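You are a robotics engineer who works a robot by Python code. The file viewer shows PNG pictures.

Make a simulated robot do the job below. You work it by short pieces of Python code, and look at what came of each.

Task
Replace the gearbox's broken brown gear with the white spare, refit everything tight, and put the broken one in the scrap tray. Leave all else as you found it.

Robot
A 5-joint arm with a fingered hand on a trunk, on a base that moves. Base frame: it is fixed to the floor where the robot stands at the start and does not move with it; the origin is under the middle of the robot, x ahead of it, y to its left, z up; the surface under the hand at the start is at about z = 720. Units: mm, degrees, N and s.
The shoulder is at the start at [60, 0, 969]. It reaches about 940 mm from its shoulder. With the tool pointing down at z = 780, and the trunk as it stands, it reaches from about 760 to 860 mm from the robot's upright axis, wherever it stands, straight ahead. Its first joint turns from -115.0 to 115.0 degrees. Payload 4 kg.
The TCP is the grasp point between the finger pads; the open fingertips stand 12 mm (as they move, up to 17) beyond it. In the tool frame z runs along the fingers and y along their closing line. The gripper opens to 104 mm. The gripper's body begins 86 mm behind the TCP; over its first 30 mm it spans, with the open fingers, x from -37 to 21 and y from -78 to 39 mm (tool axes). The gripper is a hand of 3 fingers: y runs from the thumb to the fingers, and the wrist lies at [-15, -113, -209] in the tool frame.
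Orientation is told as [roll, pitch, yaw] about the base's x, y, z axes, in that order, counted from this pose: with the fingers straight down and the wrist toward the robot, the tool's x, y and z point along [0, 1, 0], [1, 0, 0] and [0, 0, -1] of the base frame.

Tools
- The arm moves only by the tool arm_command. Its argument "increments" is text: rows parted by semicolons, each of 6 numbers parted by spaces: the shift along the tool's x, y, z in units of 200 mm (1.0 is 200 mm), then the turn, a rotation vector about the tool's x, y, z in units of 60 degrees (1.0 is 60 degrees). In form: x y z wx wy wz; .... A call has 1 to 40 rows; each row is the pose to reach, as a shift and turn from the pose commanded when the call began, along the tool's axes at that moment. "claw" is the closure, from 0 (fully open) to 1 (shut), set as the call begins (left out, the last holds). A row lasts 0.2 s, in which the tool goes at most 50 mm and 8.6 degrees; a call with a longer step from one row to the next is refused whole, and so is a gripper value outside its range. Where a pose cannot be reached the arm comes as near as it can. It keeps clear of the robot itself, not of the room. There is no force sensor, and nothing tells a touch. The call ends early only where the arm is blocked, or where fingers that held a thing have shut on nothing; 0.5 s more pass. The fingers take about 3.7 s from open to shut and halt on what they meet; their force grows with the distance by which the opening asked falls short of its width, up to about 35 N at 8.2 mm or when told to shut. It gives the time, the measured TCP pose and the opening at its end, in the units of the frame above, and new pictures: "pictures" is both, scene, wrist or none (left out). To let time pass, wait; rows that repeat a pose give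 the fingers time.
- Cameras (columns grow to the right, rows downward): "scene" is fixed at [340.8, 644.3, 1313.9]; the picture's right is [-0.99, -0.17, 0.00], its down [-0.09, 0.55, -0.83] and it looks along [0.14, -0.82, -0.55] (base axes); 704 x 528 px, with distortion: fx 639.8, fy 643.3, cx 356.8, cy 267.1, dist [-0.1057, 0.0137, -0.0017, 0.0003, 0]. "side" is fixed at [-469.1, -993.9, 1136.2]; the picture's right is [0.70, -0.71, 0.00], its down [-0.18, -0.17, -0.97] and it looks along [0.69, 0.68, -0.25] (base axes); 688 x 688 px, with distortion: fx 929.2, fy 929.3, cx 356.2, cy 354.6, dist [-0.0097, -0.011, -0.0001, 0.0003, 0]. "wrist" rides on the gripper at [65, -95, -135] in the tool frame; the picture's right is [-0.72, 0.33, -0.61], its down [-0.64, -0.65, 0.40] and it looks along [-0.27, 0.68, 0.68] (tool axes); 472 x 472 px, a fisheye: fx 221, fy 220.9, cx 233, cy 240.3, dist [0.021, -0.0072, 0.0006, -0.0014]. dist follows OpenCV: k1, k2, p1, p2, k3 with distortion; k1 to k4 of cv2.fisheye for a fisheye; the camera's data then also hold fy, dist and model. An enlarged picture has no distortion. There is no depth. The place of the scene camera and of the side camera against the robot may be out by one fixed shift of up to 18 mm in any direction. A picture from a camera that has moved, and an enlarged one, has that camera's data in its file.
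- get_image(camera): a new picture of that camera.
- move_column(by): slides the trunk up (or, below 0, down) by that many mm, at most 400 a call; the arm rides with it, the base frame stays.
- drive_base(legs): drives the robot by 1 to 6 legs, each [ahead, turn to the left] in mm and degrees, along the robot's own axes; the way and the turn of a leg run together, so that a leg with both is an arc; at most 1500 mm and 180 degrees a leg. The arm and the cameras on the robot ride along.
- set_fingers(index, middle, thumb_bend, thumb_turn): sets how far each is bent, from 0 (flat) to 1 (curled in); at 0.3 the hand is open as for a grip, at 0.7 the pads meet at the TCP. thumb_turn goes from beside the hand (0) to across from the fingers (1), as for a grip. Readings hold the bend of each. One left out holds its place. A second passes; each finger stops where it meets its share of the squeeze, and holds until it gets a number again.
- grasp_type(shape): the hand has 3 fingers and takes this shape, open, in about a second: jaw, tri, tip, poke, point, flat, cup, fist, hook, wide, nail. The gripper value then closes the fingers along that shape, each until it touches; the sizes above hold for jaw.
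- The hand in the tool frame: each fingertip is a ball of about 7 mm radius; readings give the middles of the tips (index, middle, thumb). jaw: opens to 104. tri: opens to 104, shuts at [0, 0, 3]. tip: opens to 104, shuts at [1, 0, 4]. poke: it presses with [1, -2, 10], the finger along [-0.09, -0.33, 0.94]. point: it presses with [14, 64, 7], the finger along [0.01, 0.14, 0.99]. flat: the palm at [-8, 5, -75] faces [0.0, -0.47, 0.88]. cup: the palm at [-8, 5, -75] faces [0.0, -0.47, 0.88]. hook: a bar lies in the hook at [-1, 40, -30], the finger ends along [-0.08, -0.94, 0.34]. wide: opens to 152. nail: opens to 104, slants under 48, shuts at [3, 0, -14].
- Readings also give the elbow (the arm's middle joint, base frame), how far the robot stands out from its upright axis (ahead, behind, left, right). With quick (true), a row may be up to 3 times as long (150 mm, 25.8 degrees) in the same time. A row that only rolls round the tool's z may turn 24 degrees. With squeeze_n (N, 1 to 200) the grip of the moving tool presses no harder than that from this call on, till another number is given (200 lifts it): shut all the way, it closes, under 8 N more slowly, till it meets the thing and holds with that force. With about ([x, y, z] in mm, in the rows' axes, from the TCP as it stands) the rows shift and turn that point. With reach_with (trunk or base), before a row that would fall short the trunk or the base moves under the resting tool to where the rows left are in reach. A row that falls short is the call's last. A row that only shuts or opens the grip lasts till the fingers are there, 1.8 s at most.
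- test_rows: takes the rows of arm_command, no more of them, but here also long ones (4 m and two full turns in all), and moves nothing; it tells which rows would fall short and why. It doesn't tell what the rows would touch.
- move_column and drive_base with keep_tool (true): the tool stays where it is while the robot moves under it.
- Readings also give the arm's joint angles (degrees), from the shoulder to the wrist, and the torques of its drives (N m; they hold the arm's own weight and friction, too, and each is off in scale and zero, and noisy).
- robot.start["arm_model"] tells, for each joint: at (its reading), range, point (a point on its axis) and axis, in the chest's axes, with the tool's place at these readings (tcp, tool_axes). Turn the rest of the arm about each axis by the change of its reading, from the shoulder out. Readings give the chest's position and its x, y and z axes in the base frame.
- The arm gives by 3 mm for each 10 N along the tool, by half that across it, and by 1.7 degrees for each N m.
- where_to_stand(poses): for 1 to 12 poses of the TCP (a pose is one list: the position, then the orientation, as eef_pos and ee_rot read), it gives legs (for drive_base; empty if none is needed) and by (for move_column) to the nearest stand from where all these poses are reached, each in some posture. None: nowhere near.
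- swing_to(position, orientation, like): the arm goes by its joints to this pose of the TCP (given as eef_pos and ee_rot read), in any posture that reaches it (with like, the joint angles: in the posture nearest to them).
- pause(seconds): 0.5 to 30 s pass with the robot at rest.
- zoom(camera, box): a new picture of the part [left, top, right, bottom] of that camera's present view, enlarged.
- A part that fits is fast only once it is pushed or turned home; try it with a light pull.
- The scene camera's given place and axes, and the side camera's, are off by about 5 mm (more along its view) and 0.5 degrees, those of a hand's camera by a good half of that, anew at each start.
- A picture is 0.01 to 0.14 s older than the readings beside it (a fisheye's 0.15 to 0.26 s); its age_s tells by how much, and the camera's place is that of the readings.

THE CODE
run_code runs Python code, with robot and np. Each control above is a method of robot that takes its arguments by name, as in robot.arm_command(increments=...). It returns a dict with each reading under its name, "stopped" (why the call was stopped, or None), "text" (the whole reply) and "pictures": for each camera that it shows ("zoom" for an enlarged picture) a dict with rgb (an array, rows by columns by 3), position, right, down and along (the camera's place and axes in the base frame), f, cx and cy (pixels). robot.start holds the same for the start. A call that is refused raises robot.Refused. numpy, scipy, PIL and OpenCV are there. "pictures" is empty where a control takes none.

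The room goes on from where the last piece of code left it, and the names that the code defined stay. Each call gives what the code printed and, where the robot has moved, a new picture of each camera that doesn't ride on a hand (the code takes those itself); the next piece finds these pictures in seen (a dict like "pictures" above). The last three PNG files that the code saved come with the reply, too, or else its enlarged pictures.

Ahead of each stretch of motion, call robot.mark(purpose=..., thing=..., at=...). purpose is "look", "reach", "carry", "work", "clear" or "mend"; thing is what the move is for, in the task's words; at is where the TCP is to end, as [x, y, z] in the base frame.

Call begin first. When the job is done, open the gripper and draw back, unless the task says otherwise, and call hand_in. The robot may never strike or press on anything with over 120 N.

Request:
begin()

```text
The code runs in /workdir/runs/start0.
clock: 0.0
eef_pos: [584.2, -337.8, 952.8]
ee_rot: [0.0, 0.1, -34.4]
grip_width: 104.0
shape: jaw
bend: [0.3, 0.3, 0.3, 0.97]
fingertips: [[6.0, 58.1, 3.3], [-11.4, 59.4, 3.9], [-0.3, -58.9, 2.8]]
joint angles: [34.2, 23.3, 0.0, 89.6, 0.0, 30.1, 0.2]
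joint torques: [0.26, -16.59, -0.21, -6.07, -0.19, -0.58, -0.15]
elbow: [200.0, -92.8, 1266.3]
trunk travel left (down, up): [-482.0, 508.0]
robot x, y, heading: [1.1, -1.4, 0.0]
stands out: [647.0, 286.0, 326.0, 397.0]
chest position: [-0.5, 0.6, 970.7]
chest axes: [[1.0, 0.0, 0.0], [0.0, 1.0, 0.0], [0.0, 0.0, 1.0]]
at 0 s; pictures: scene, side
```

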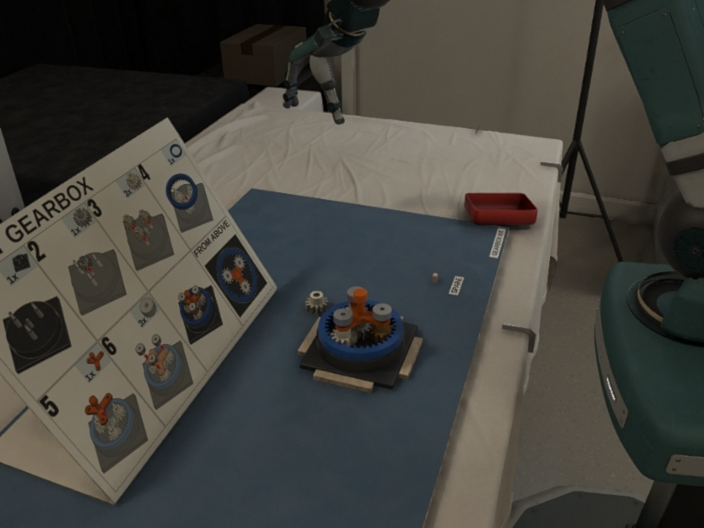

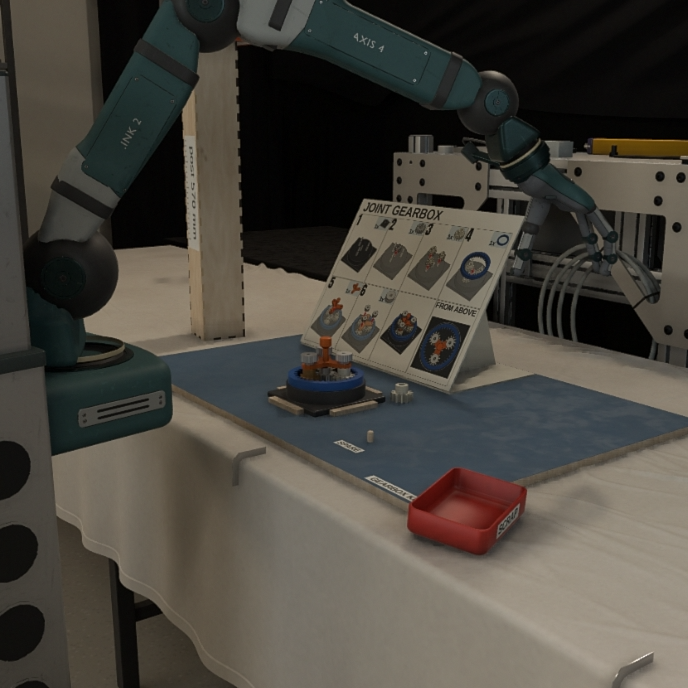

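```python
from PIL import Image
import json
print(robot.start.keys())
print(robot.start['text'])
print(robot.start['arm_model'])
def sv(p,name):
    Image.fromarray(np.asarray(p['rgb']).astype('uint8')).save(name)
z1=robot.zoom(camera='scene',box=[290,265,430,405]); sv(z1['pictures']['zoom'],'a.png')
z2=robot.zoom(camera='side',box=[260,310,420,470]); sv(z2['pictures']['zoom'],'b.png')
z3=robot.zoom(camera='scene',box=[0,110,290,510]); sv(z3['pictures']['zoom'],'c.png')
for z in (z1,z2,z3):
    p=z['pictures']['zoom']; print({k:(v if k!='rgb' else v.shape) for k,v in p.items()})
```

```text
dict_keys(['stopped', 'text', 'clock', 'eef_pos', 'ee_rot', 'grip_width', 'shape', 'bend', 'fingertips', 'joint angles', 'joint torques', 'elbow', 'trunk travel left (down, up)', 'robot x, y, heading', 'stands out', 'chest position', 'chest axes', 'pictures', 'arm_model'])
clock: 0.0
eef_pos: [584.2, -337.8, 952.8]
ee_rot: [0.0, 0.1, -34.4]
grip_width: 104.0
shape: jaw
bend: [0.3, 0.3, 0.3, 0.97]
fingertips: [[6.0, 58.1, 3.3], [-11.4, 59.4, 3.9], [-0.3, -58.9, 2.8]]
joint angles: [34.2, 23.3, 0.0, 89.6, 0.0, 30.1, 0.2]
joint torques: [0.26, -16.59, -0.21, -6.07, -0.19, -0.58, -0.15]
elbow: [200.0, -92.8, 1266.3]
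trunk travel left (down, up): [-482.0, 508.0]
robot x, y, heading: [1.1, -1.4, 0.0]
stands out: [647.0, 286.0, 326.0, 397.0]
chest position: [-0.5, 0.6, 970.7]
chest axes: [[1.0, 0.0, 0.0], [0.0, 1.0, 0.0], [0.0, 0.0, 1.0]]
{'at': [34.16, 23.3, 0.0, 89.57, 0.0, 30.12, 0.17], 'range': [[-112.0, 112.0], [-18.0, 155.0], [0.0, 0.0], [2.0, 147.0], [0.0, 0.0], [-115.0, 115.0], [-172.0, 172.0]], 'point': [[60.0, 0.0, -99.9], [60.0, 0.0, 0.1], [93.3, -22.6, 93.6], [199.4, -94.6, 297.0], [298.0, -161.5, 287.3], [481.8, -286.3, 193.6], [516.7, -309.9, 137.7]], 'axis': [[0.0, 0.0, -1.0], [0.5615, 0.8274, 0.0], [0.0, 0.0, 0.0], [0.5615, 0.8274, 0.0], [0.0, 0.0, 0.0], [0.5615, 0.8274, 0.0], [0.498, -0.338, -0.7986]], 'slides': [False, False, False, False, False, False, False], 'tcp': [584.3, -337.4, -15.6], 'tool_axes': [[0.5636, 0.8261, 0.0018], [0.8261, -0.5636, 0.0001], [0.0011, 0.0015, -1.0]]}
{'position': array([ 340.8,  644.3, 1313.9]), 'right': array([-0.9857, -0.1687,  0.    ]), 'down': array([-0.0935,  0.5465, -0.8322]), 'along': array([ 0.1404, -0.8203, -0.5545]), 'f': 2393.5, 'cx': 339.8, 'cy': 7.6, 'age_s': 0.042, 'rgb': (525, 704, 3)}
{'position': array([-469.1, -993.9, 1136.2]), 'right': array([ 0.7037, -0.7105,  0.    ]), 'down': array([-0.1758, -0.1741, -0.9689]), 'along': array([ 0.6884,  0.6819, -0.2474]), 'f': 3993.7, 'cx': 413.7, 'cy': 191.6, 'age_s': 0.022, 'rgb': (688, 688, 3)}
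{'position': array([ 340.8,  644.3, 1313.9]), 'right': array([-0.9857, -0.1687,  0.    ]), 'down': array([-0.0935,  0.5465, -0.8322]), 'along': array([ 0.1404, -0.8203, -0.5545]), 'f': 804.1, 'cx': 474.9, 'cy': 203.8, 'age_s': 0.042, 'rgb': (525, 704, 3)}
at 0 s; pictures: a.png, b.png, c.png
```

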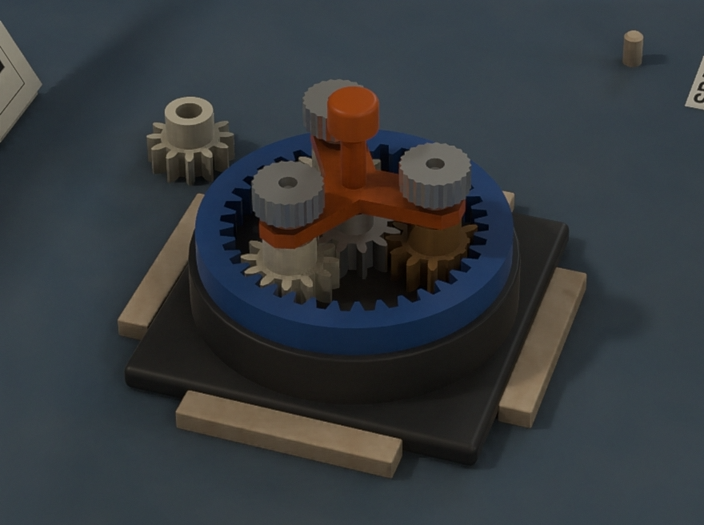

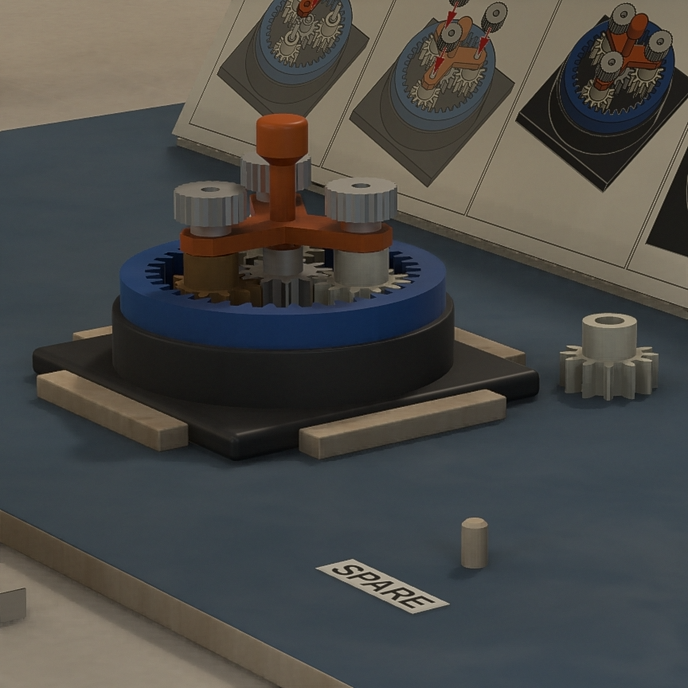

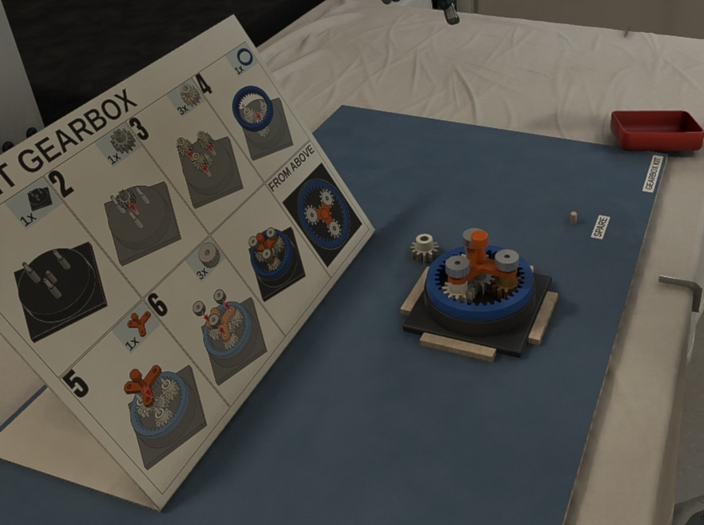

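```python
def zm(cam,box,name=None):
    z=robot.zoom(camera=cam,box=box)['pictures']['zoom']
    if name: sv(z,name)
    return z
zm('side',[305,195,425,315],'a.png');zm('side',[400,205,520,325],'b.png');zm('side',[300,275,420,395],'c.png');
```

```text
at 0 s; pictures: a.png, b.png, c.png
```

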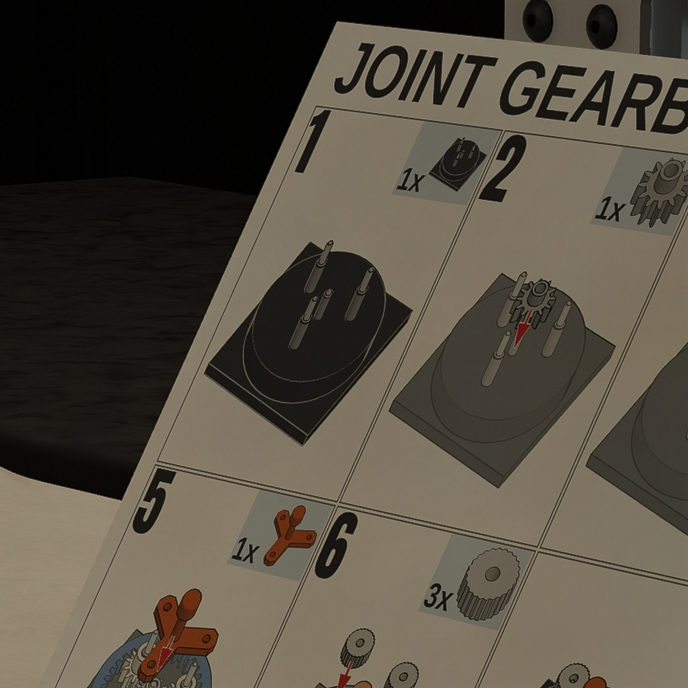

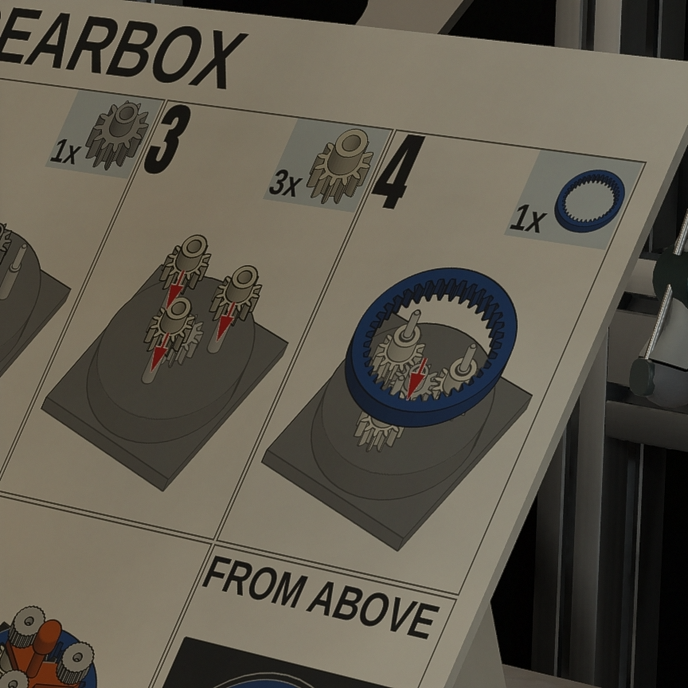

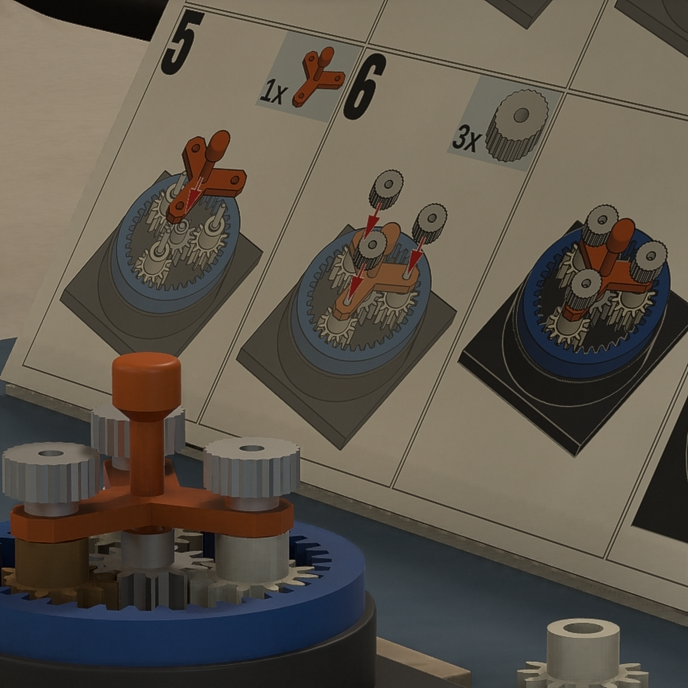

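```python
zm('scene',[0,240,140,380],'a.png');zm('scene',[60,330,210,480],'b.png');zm('scene',[160,220,290,350],'c.png');
```

```text
at 0 s; pictures: a.png, b.png, c.png
```

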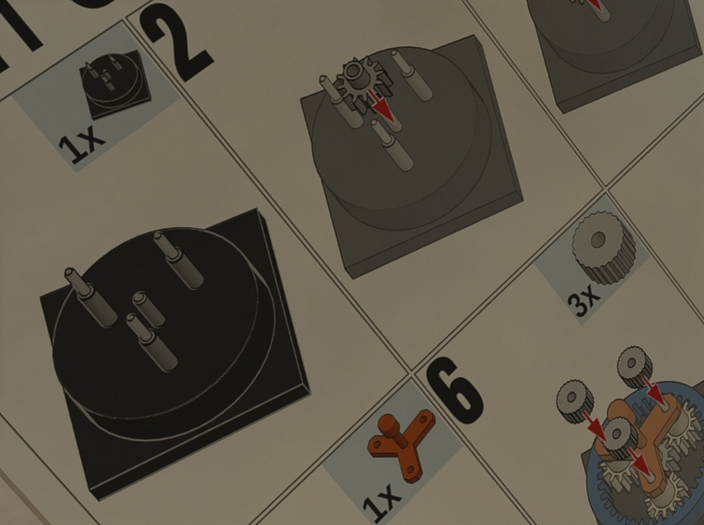

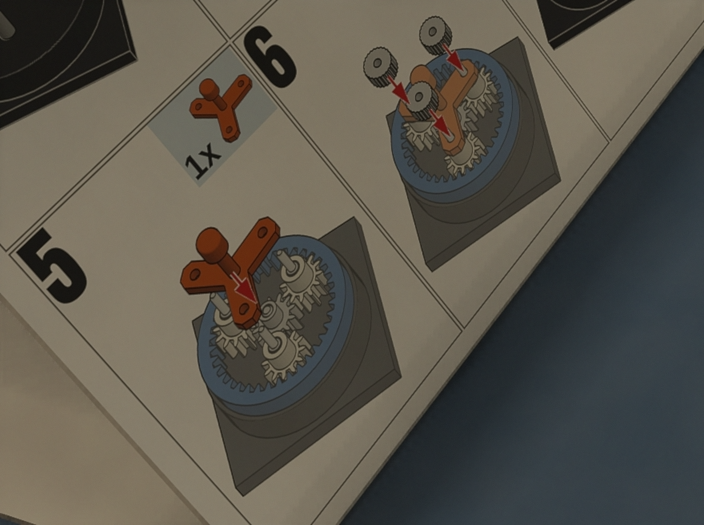

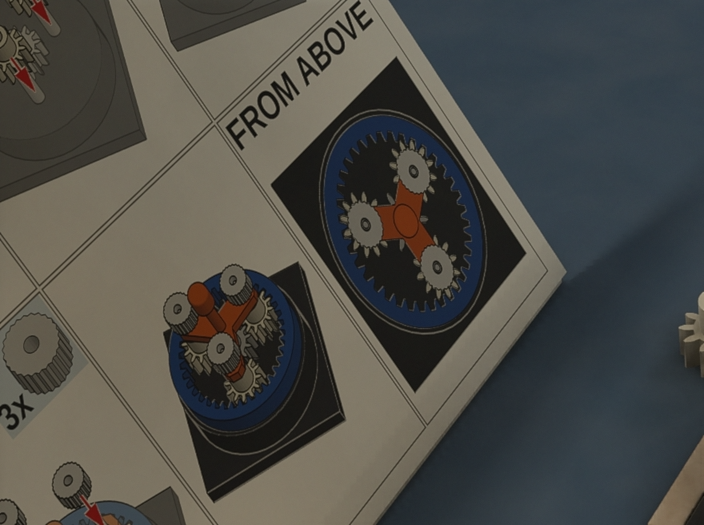

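```python
S1=zm('scene',[303,275,421,363],'a.png');D1=zm('side',[270,315,385,430],'b.png')
w=robot.get_image(camera='wrist'); sv(w['pictures']['wrist'],'c.png')
for p in (S1,D1,w['pictures']['wrist'],robot.start['pictures']['scene']): print({k:(v if k!='rgb' else v.shape) for k,v in p.items()})
```

```text
{'position': array([ 340.8,  644.3, 1313.9]), 'right': array([-0.9857, -0.1687,  0.    ]), 'down': array([-0.0935,  0.5465, -0.8322]), 'along': array([ 0.1404, -0.8203, -0.5545]), 'f': 3802.2, 'cx': 321.0, 'cy': -45.5, 'age_s': 0.042, 'rgb': (525, 704, 3)}
{'position': array([-469.1, -993.9, 1136.2]), 'right': array([ 0.7037, -0.7105,  0.    ]), 'down': array([-0.1758, -0.1741, -0.9689]), 'along': array([ 0.6884,  0.6819, -0.2474]), 'f': 5558.2, 'cx': 515.7, 'cy': 236.7, 'age_s': 0.022, 'rgb': (688, 688, 3)}
{'position': array([ 543.1, -231.3, 1086.9]), 'right': array([-0.137 , -0.778 ,  0.6131]), 'down': array([-0.8998, -0.1611, -0.4056]), 'along': array([ 0.4144, -0.6072, -0.6779]), 'f': 221.0, 'cx': 233.0, 'cy': 240.3, 'fy': 220.9, 'dist': array([ 0.021 , -0.0072,  0.0006, -0.0014]), 'model': 'fisheye', 'age_s': 0.193, 'rgb': (472, 472, 3)}
{'position': array([ 340.8,  644.3, 1313.9]), 'right': array([-0.9857, -0.1687,  0.    ]), 'down': array([-0.0935,  0.5465, -0.8322]), 'along': array([ 0.1404, -0.8203, -0.5545]), 'f': 639.8, 'cx': 356.8, 'cy': 267.1, 'fy': 643.3, 'dist': array([-0.1057,  0.0137, -0.0017,  0.0003,  0.    ]), 'model': 'radial', 'age_s': 0.042, 'rgb': (528, 704, 3)}
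at 0 s; pictures: a.png, b.png, c.png
```

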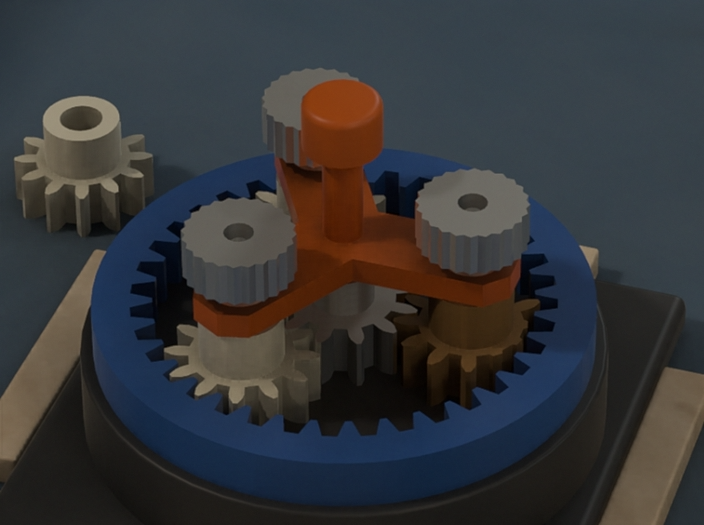

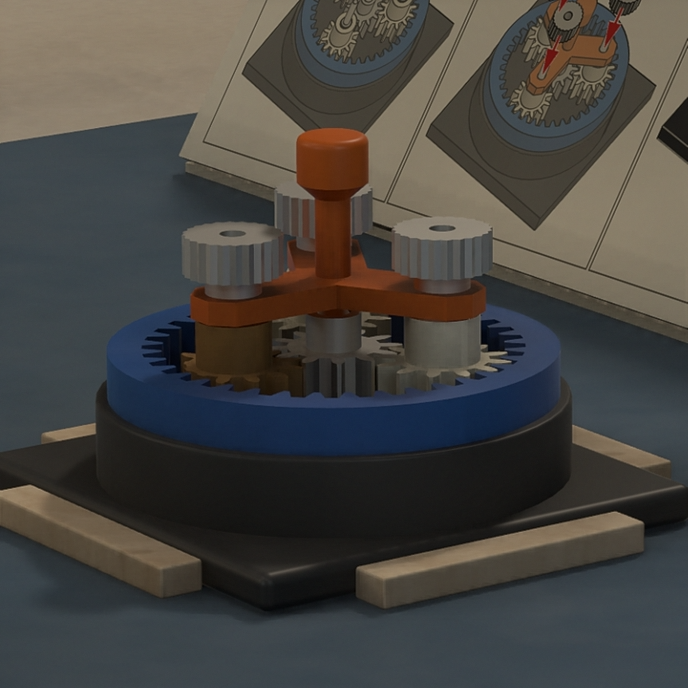

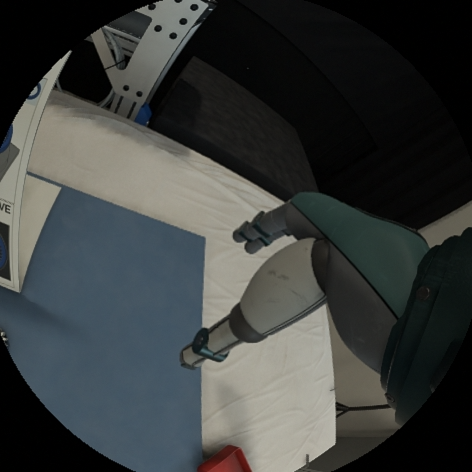

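```python
import cv2
from scipy.spatial.transform import Rotation as Rot
from scipy.optimize import least_squares
np.set_printoptions(precision=2,suppress=True,linewidth=160)
def ray(p,u,v):
    if 'model' in p:
        K=np.array([[p['f'],0,p['cx']],[0,p['fy'],p['cy']],[0,0,1.]])
        pt=np.array([[[u,v]]],float)
        if p['model']=='fisheye': x,y=cv2.fisheye.undistortPoints(pt,K,np.array(p['dist']))[0,0]
        else: x,y=cv2.undistortPoints(pt,K,np.array(p['dist']))[0,0]
    else:
        x=(u-p['cx'])/p['f'];y=(v-p['cy'])/p['f']
    d=p['along']+x*p['right']+y*p['down']
    return np.array(p['position'],float),d/np.linalg.norm(d)
def proj(p,P):
    P=np.atleast_2d(np.array(P,float))-p['position']
    c=np.stack([P@p['right'],P@p['down'],P@p['along']],1)
    if 'model' in p:
        K=np.array([[p['f'],0,p['cx']],[0,p['fy'],p['cy']],[0,0,1.]])
        if p['model']=='fisheye': return cv2.fisheye.projectPoints(c[None],np.zeros(3),np.zeros(3),K,np.array(p['dist']))[0][0]
        return cv2.projectPoints(c,np.zeros(3),np.zeros(3),K,np.array(p['dist']))[0][:,0]
    return np.stack([p['cx']+p['f']*c[:,0]/c[:,2],p['cy']+p['f']*c[:,1]/c[:,2]],1)
def tri(*obs):
    A=np.zeros((3,3));b=np.zeros(3);rs=[]
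    for p,u,v in obs:
        o,d=ray(p,u,v);M=np.eye(3)-np.outer(d,d);A+=M;b+=M@o;rs.append((o,M))
    X=np.linalg.solve(A,b)
    return X,[M@(o-X) for o,M in rs]
def onz(p,u,v,z):
    o,d=ray(p,u,v);return o+d*(z-o[2])/d[2]
Z1=z1['pictures']['zoom'];Z2=z2['pictures']['zoom']
print('nutA(brown)',tri((S1,472.5,202),(D1,233,233)))
print('nutB(right)',tri((S1,316,100),(D1,442,228)))
print('knob',tri((S1,342.5,103),(D1,333,134)))
print('spare',tri((S1,81,117.5),(Z2,609.5,319.5)))
print('peg',tri((Z1,633.5,35),(Z2,474.5,521)))
print('pegbase',tri((Z1,632,62),(Z2,474,564)))
zm('scene',[265,0,395,135],'a.png');zm('side',[450,60,660,290],'b.png');zm('side',[390,440,540,570],'c.png');
```

```text
nutA(brown) (array([419.2 , -18.8 , 802.11]), [array([ 1.32, -0.78,  1.22]), array([-1.32,  0.78, -1.22])])
nutB(right) (array([459.67, -50.61, 801.99]), [array([ 1.37, -0.83,  1.45]), array([-1.37,  0.83, -1.45])])
knob (array([449.12, -22.76, 822.62]), [array([ 1.18, -0.71,  1.24]), array([-1.18,  0.71, -1.24])])
spare (array([ 528.66, -103.36,  750.74]), [array([ 1.19, -0.74,  1.38]), array([-1.19,  0.74, -1.38])])
peg (array([ 358.62, -201.15,  741.58]), [array([ 0.81, -0.48,  0.73]), array([-0.81,  0.48, -0.73])])
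pegbase (array([ 358.38, -201.13,  727.8 ]), [array([ 0.74, -0.43,  0.65]), array([-0.74,  0.43, -0.65])])
at 0 s; pictures: a.png, b.png, c.png
```

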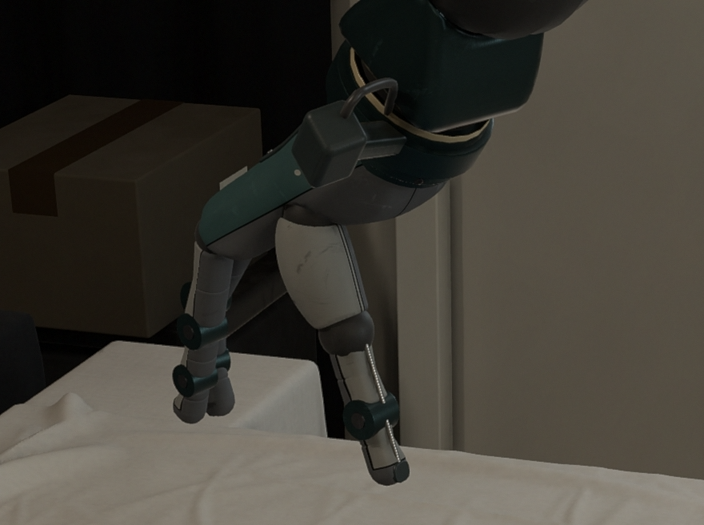

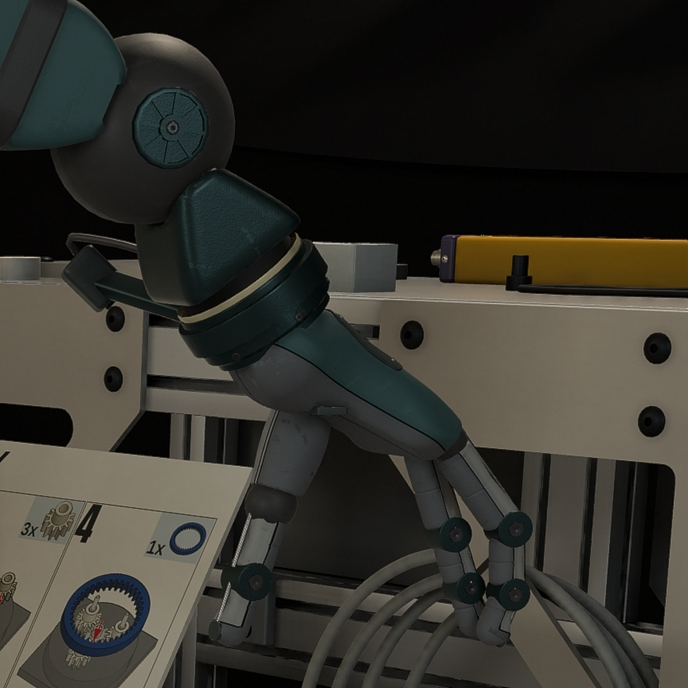

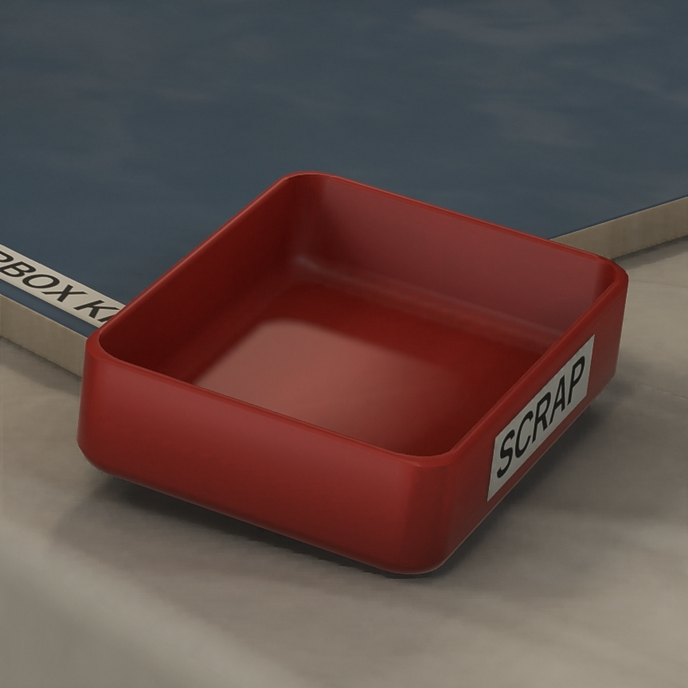

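```python
R0=np.array([[0,1,0],[1,0,0],[0,0,-1.]]).T
def Rof(e): return Rot.from_euler('xyz',e,degrees=True).as_matrix()@R0
def eul(R): return Rot.from_matrix(R@R0.T).as_euler('xyz',degrees=True)
def tips(r): return np.array(r['eef_pos'])+np.array(r['fingertips'])@Rof(r['ee_rot']).T
CAM={k:robot.start['pictures'][k] for k in ('scene','side')}
def zat(cam,P,half=None,name=None):
    u,v=proj(CAM[cam],P)[0]
    H,W=CAM[cam]['rgb'].shape[:2]
    hw=half or W/12; hh=hw*H/W
    u=min(max(u,hw),W-hw);v=min(max(v,hh),H-hh)
    return zm(cam,[int(round(u-hw)),int(round(v-hh)),int(round(u+hw)),int(round(v+hh))],name)
def gam(im,g=0.65): return (255*(np.asarray(im)/255.)**g).astype('uint8')
def draw(p,balls=(),curves=(),name=None,sc=1.5,g=0.65):
    im=cv2.resize(gam(p['rgb'],g),None,fx=sc,fy=sc,interpolation=cv2.INTER_CUBIC)
    for P,r in balls:
        u,v=(proj(p,P)[0]+.5)*sc-.5; d=(np.array(P)-p['position'])@p['along']
        cv2.circle(im,(int(u*16),int(v*16)),int(r*p['f']/d*sc*16),(0,255,0),1,cv2.LINE_AA,4)
    for C in curves:
        uv=(proj(p,C)+.5)*sc-.5
        cv2.polylines(im,[(uv*16).astype(np.int32)],False,(255,255,0),1,cv2.LINE_AA,4)
    if name: Image.fromarray(im).save(name)
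    return im
r0=robot.start;T=tips(r0);print(T)
H0s=zat('scene',r0['eef_pos']);H0d=zat('side',r0['eef_pos'])
draw(H0s,[(t,7) for t in T],name='a.png');draw(H0d,[(t,7) for t in T],name='b.png')
H0w=zm('wrist',[150,195,330,385]);draw(H0w,[(t,7) for t in T],name='c.png');print({k:v for k,v in H0w.items() if k!='rgb'})
```

```text
[[ 635.52 -365.67  949.4 ]
 [ 626.77 -380.76  948.8 ]
 [ 535.43 -304.77  950.1 ]]
{'position': array([ 543.1, -231.3, 1086.9]), 'right': array([-0.14, -0.78,  0.61]), 'down': array([-0.9 , -0.16, -0.41]), 'along': array([ 0.41, -0.61, -0.68]), 'f': 452.0, 'cx': 215.6, 'cy': 99.9, 'age_s': 0.193}
at 0 s; pictures: a.png, b.png, c.png
```

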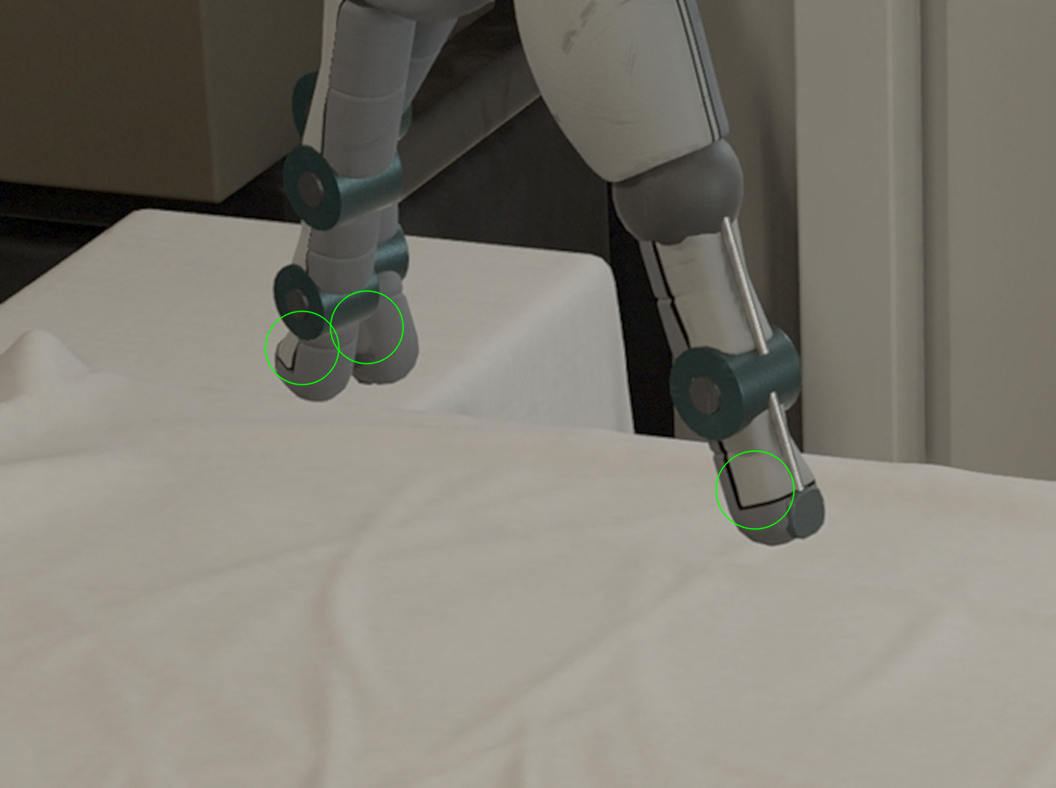

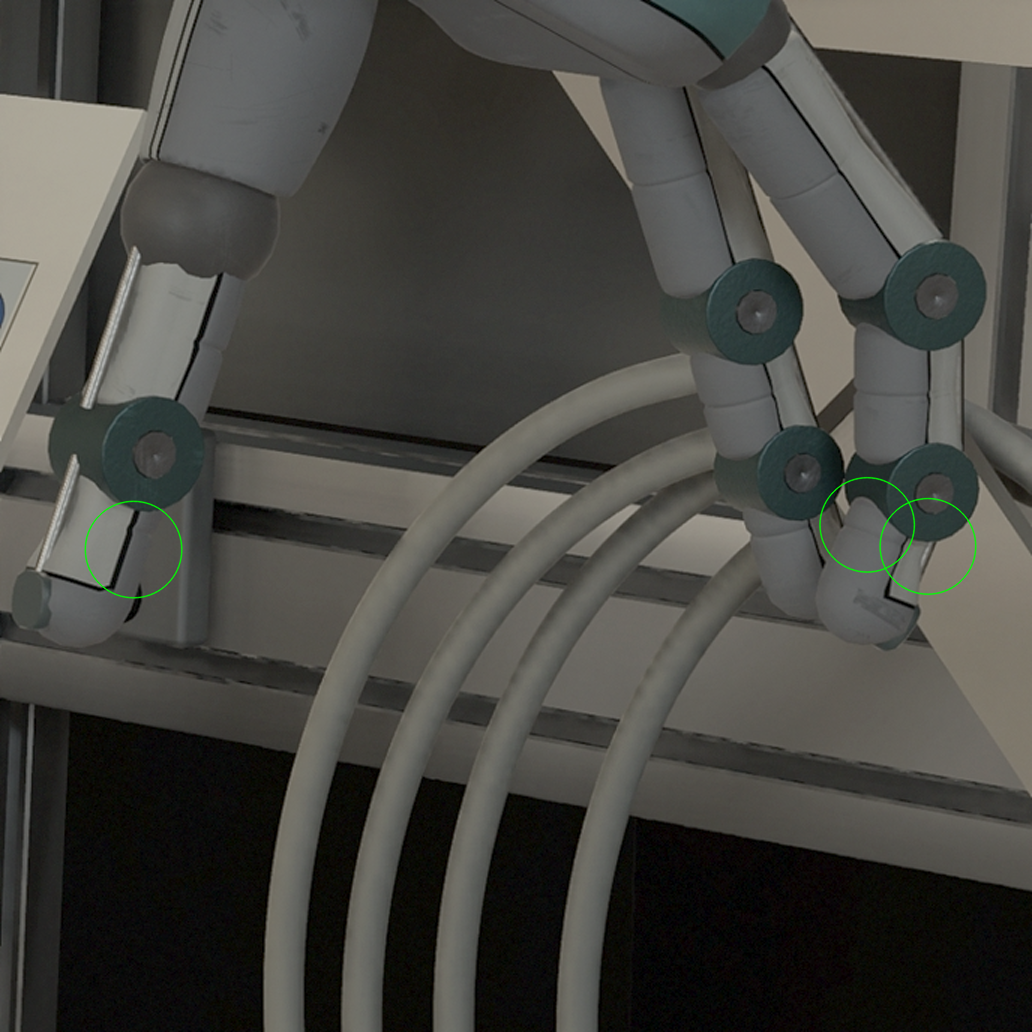

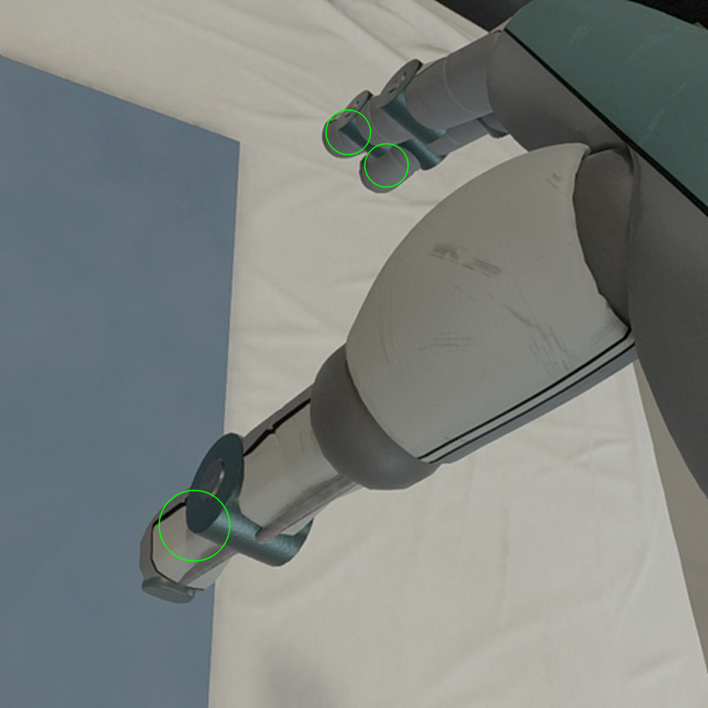

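```python
robot.mark(purpose='reach',thing='gearbox nut',at=[462,-56,850])
r1=robot.grasp_type(shape='tip');print(r1['text'])
T=tips(r1)
H1s=zat('scene',np.array(r1['eef_pos'])+[0,0,25],70);H1d=zat('side',np.array(r1['eef_pos'])+[0,0,30])
draw(H1s,[(t,7) for t in T],name='a.png');draw(H1d,[(t,7) for t in T],name='b.png')
H1w=zm('wrist',[150,195,330,385]);draw(H1w,[(t,7) for t in T],name='c.png');
```

```text
clock: 0.9
eef_pos: [584.1, -337.8, 952.8]
ee_rot: [0.0, 0.1, -34.4]
grip_width: 98.3
shape: tip
bend: [0.31, 0.9, 0.3, 0.97]
fingertips: [[1.3, 58.2, 3.3], [-9.2, -2.9, -42.2], [-0.3, -58.9, 2.8]]
joint angles: [34.2, 23.3, 0.0, 89.6, 0.0, 30.1, 0.2]
joint torques: [0.17, -16.38, -0.26, -5.81, -0.2, -0.56, -0.18]
elbow: [200.0, -92.8, 1266.3]
trunk travel left (down, up): [-482.0, 508.0]
robot x, y, heading: [1.1, -1.4, 0.0]
stands out: [643.0, 286.0, 326.0, 381.0]
chest position: [-0.5, 0.6, 970.7]
chest axes: [[1.0, 0.0, 0.0], [0.0, 1.0, 0.0], [0.0, 0.0, 1.0]]
at 1 s; pictures: scene, side, a.png, b.png, c.png
```

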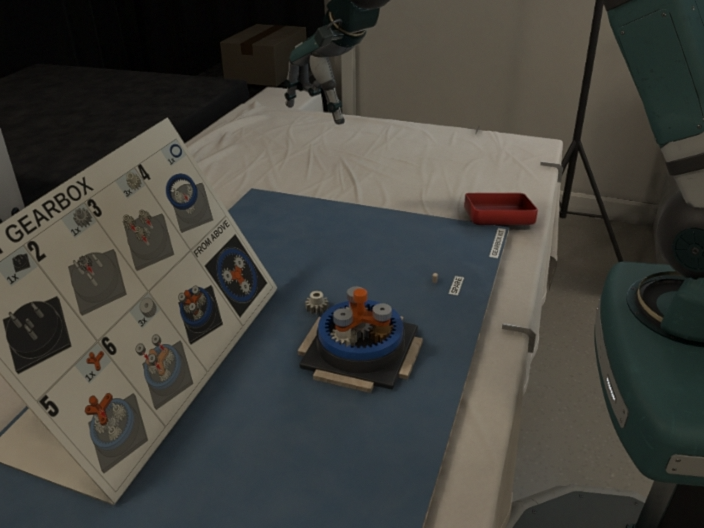

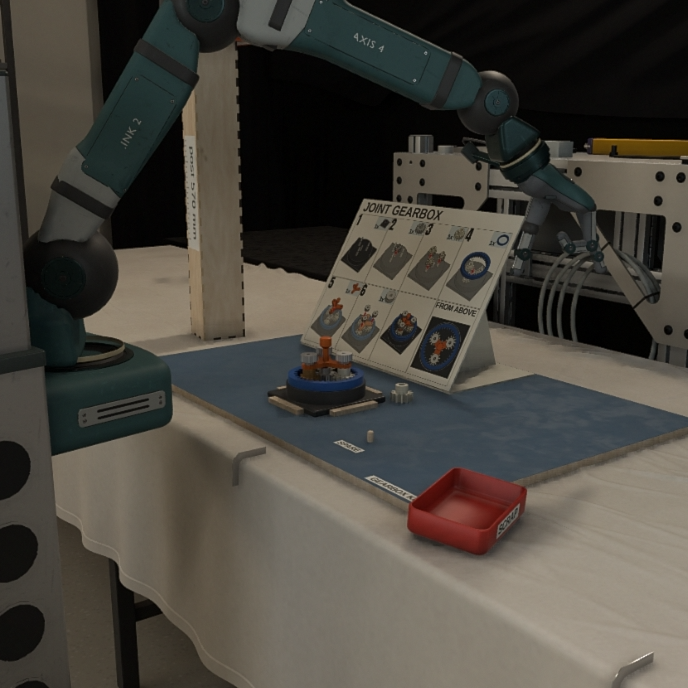

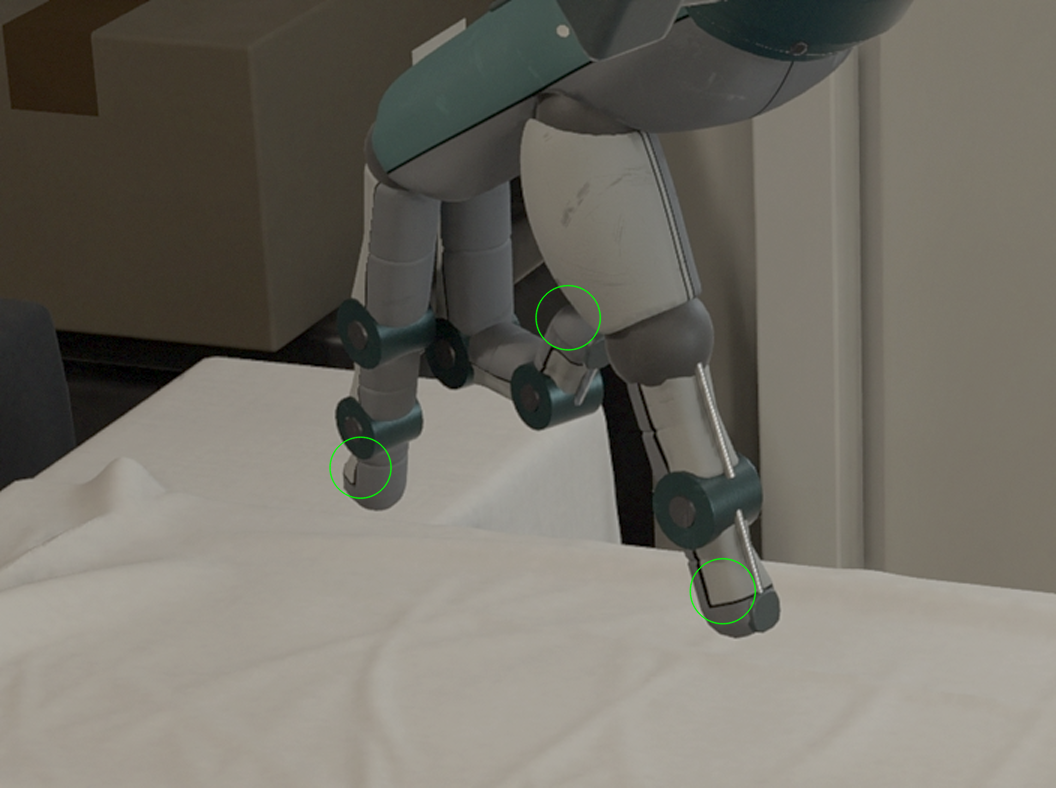

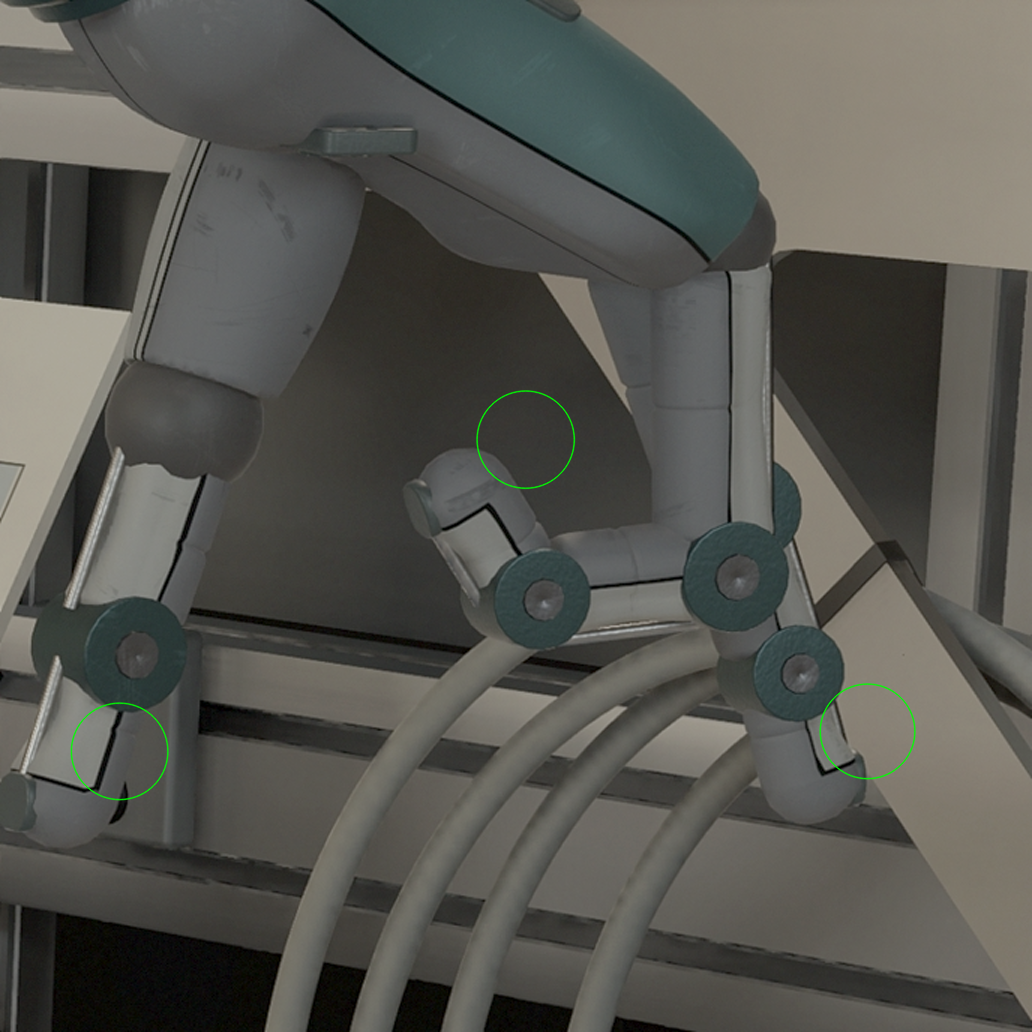

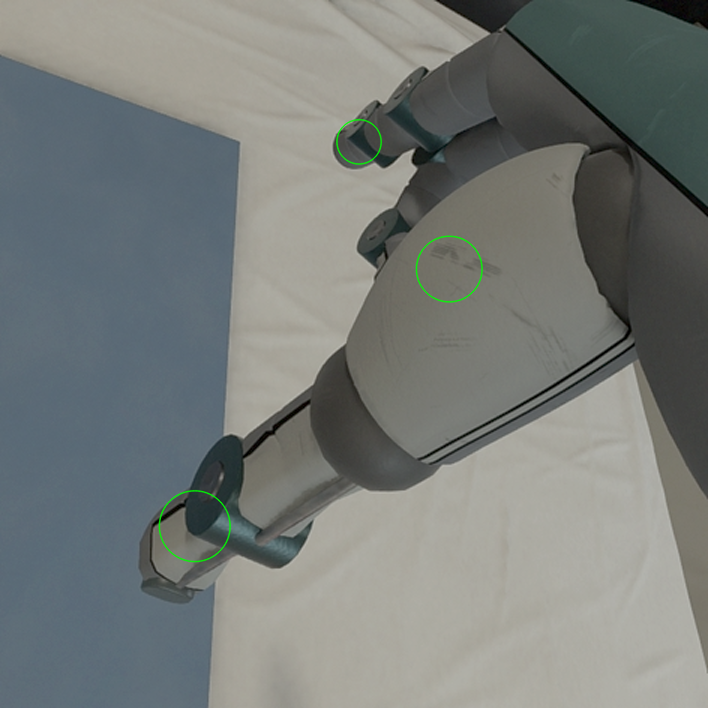

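```python
am=robot.start['arm_model'];TA=np.array(am['tool_axes']).T
WT=TA.T@(np.array(am['point'][5])-am['tcp']);AT=TA.T@np.array(am['axis'][6]);AT/=np.linalg.norm(AT);print(WT,AT)
from scipy.optimize import brentq
ST={'S':np.array([60.,0.]),'p':np.array(r1['eef_pos'],float),'R':Rof([0,0,-34.35]),'r':r1}
LOG=[]
def cons(P,R,g,S=None):
    S=ST['S'] if S is None else S
    W=np.array(P)+R@(WT-g);d=W[:2]-S;d=d/np.linalg.norm(d);a=R@AT
    return d[0]*a[1]-d[1]*a[0]
def pose(P,lean=0.,pitch=0.,g=np.zeros(3),S=None):
    """pose with tool point g at P, given lean about closing line and pitch; yaw follows from the 5-joint arm"""
    S=ST['S'] if S is None else S
    P=np.array(P,float);az=np.degrees(np.arctan2(P[1]-S[1],P[0]-S[0]))
    y=brentq(lambda y:cons(P,Rof([lean,pitch,y]),g,S),az-85,az+85)
    R=Rof([lean,pitch,y]);return P-R@g,R
def rows(ps):
    out=[]
    for p,R in ps:
        d=ST['R'].T@(p-ST['p'])/200;w=Rot.from_matrix(ST['R'].T@R).as_rotvec(degrees=True)/60
        out.append(' '.join('%.5f'%v for v in np.r_[d,w]))
    return '; '.join(out)
def run(ps,verbose=True,**kw):
    r=robot.arm_command(increments=rows(ps),**kw)
    ST['p'],ST['R']=ps[-1][0].copy(),ps[-1][1].copy();ST['r']=r
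    LOG.append((ST['p'],ST['R'],kw,{k:v for k,v in r.items() if k!='pictures'}))
    e=np.array(r['eef_pos'])-ST['p'];er=Rot.from_matrix(Rof(r['ee_rot'])@ST['R'].T).as_rotvec(degrees=True)
    if verbose or r['stopped']: print('t',r['clock'],'pos',r['eef_pos'],'rot',r['ee_rot'],'err',e,er,'w',r['grip_width'],'tips',r['fingertips'][0],r['fingertips'][2],'tq',np.array(r['joint torques'])[[0,1,3,5,6]],'STOP' if r['stopped'] else '',r['stopped'] or '')
    return r
def ease(n): 
    t=np.arange(1,n+1)/n; return t*t*(3-2*t)
def bez(pts,t):
    pts=[np.array(p,float) for p in pts]
    while len(pts)>1: pts=[a+(b-a)*t for a,b in zip(pts,pts[1:])]
    return pts[0]
print(eul(pose(ST['p'])[1]))
# camera offsets from the tips
for i,(us,ud) in enumerate([((375,478),(808,774)),((583,333),(467,497)),((738,603),(66,798))]):
    X,res=tri((H1s,(us[0]+.5)/1.5-.5,(us[1]+.5)/1.5-.5),(H1d,(ud[0]+.5)/1.5-.5,(ud[1]+.5)/1.5-.5));print(T[i]-X,res[0])
path=[pose(bez([ST['p'],[500,-150,950],[464,-62,915],[463,-59,862]],t)) for t in ease(14)]
print(robot.test_rows(increments=rows(path))['text'])
print('board corner',tri((CAM['scene'],277,287),(CAM['side'],449,391))[0],tri((CAM['scene'],167,119),(CAM['side'],524,216))[0], onz(CAM['scene'],113,503,728))
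```

```text
[ -15.18 -113.45 -209.24] [0.  0.6 0.8]
[  0.    0.  -34.2]
[ 5.48 -4.99  3.58] [ 0.9  -0.73  2.72]
[ 5.13 -4.64  5.16] [ 0.93 -0.78  3.07]
[ 5.09 -3.92  4.04] [ 1.07 -0.81  2.65]
every row is in reach
fingertips at the last pose, as now bent (base frame): [[520.0, -68.0, 860.0], [457.0, -67.0, 905.0], [405.0, -48.0, 861.0]]
board corner [ 600.04 -136.54  732.46] [ 749.77 -155.84  989.82] [672.75 276.27 728.  ]
at 1 s; pictures: scene, side
```

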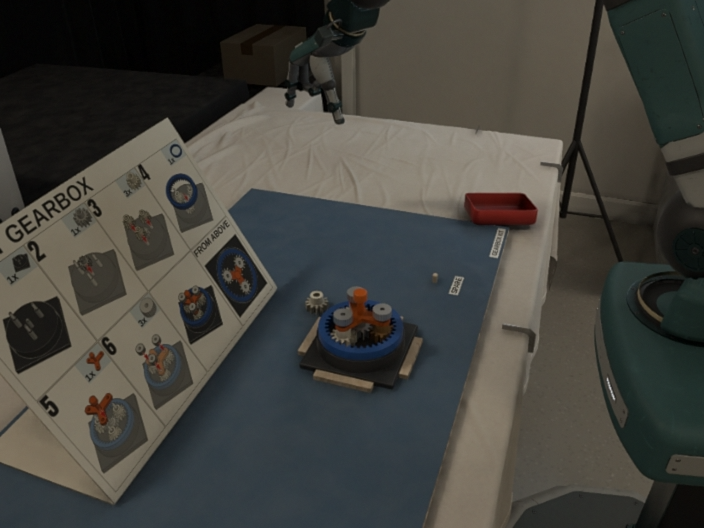

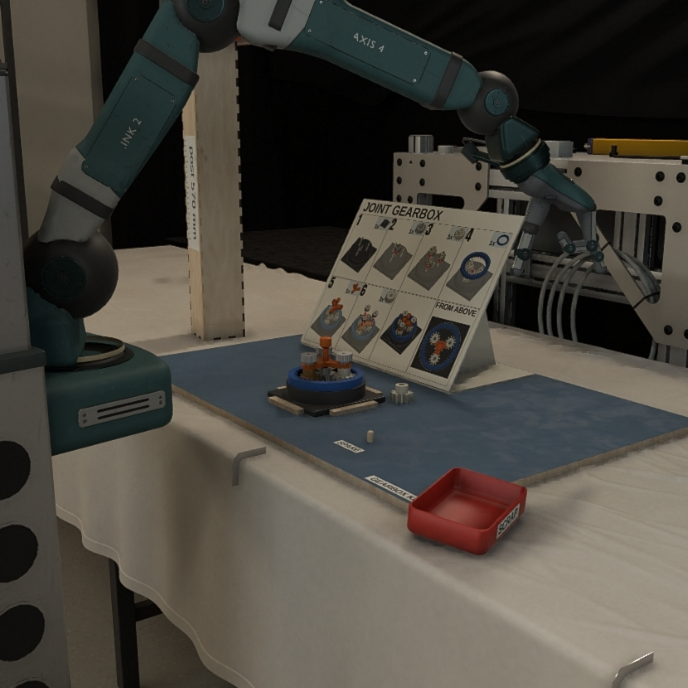

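```python
robot.mark(purpose='reach',thing='gearbox nut',at=[464,-57,852])
path=[pose(bez([ST['p'],[500,-150,950],[465,-62,915],[464,-57,852]],t)) for t in ease(14)]
r2=run(path,claw=0.64);print(r2['text'])
T=tips(r2)
H2s=zat('scene',[455,-40,820]);H2d=zat('side',[455,-40,830])
draw(H2s,[(t,7) for t in T],name='a.png');draw(H2d,[(t,7) for t in T],name='b.png')
H2w=zm('wrist',[120,190,280,350]);draw(H2w,[(t,7) for t in T],name='c.png',sc=2);
```

```text
t 4.1 pos [463.7, -56.1, 852.3] rot [0.2, -0.2, -10.2] err [-0.3  0.9  0.3] [ 0.16 -0.23 -0.04] w 34.0 tips [0.5, 26.4, 4.6] [-0.2, -27.2, 3.8] tq [ 0.1  -8.53 -4.38 -0.65 -0.16]  
clock: 4.1
eef_pos: [463.7, -56.1, 852.3]
ee_rot: [0.2, -0.2, -10.2]
grip_width: 34.0
shape: tip
bend: [0.55, 0.93, 0.56, 1.0]
fingertips: [[0.5, 26.4, 4.6], [-9.8, -3.9, -47.4], [-0.2, -27.2, 3.8]]
joint angles: [10.0, -0.2, 0.0, 140.1, 0.0, 2.9, 0.4]
joint torques: [0.1, -8.53, -0.37, -4.38, -0.11, -0.65, -0.16]
elbow: [95.8, -8.3, 1309.2]
joints allow a turn about the tool's z of: [0.0, 0.0]
trunk travel left (down, up): [-482.0, 508.0]
robot x, y, heading: [1.1, -1.4, 0.0]
stands out: [514.0, 286.0, 326.0, 326.0]
chest position: [-0.5, 0.7, 970.7]
chest axes: [[1.0, 0.0, 0.0], [0.0, 1.0, -0.0001], [0.0, 0.0001, 1.0]]
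at 4 s; pictures: scene, side, a.png, b.png, c.png
```

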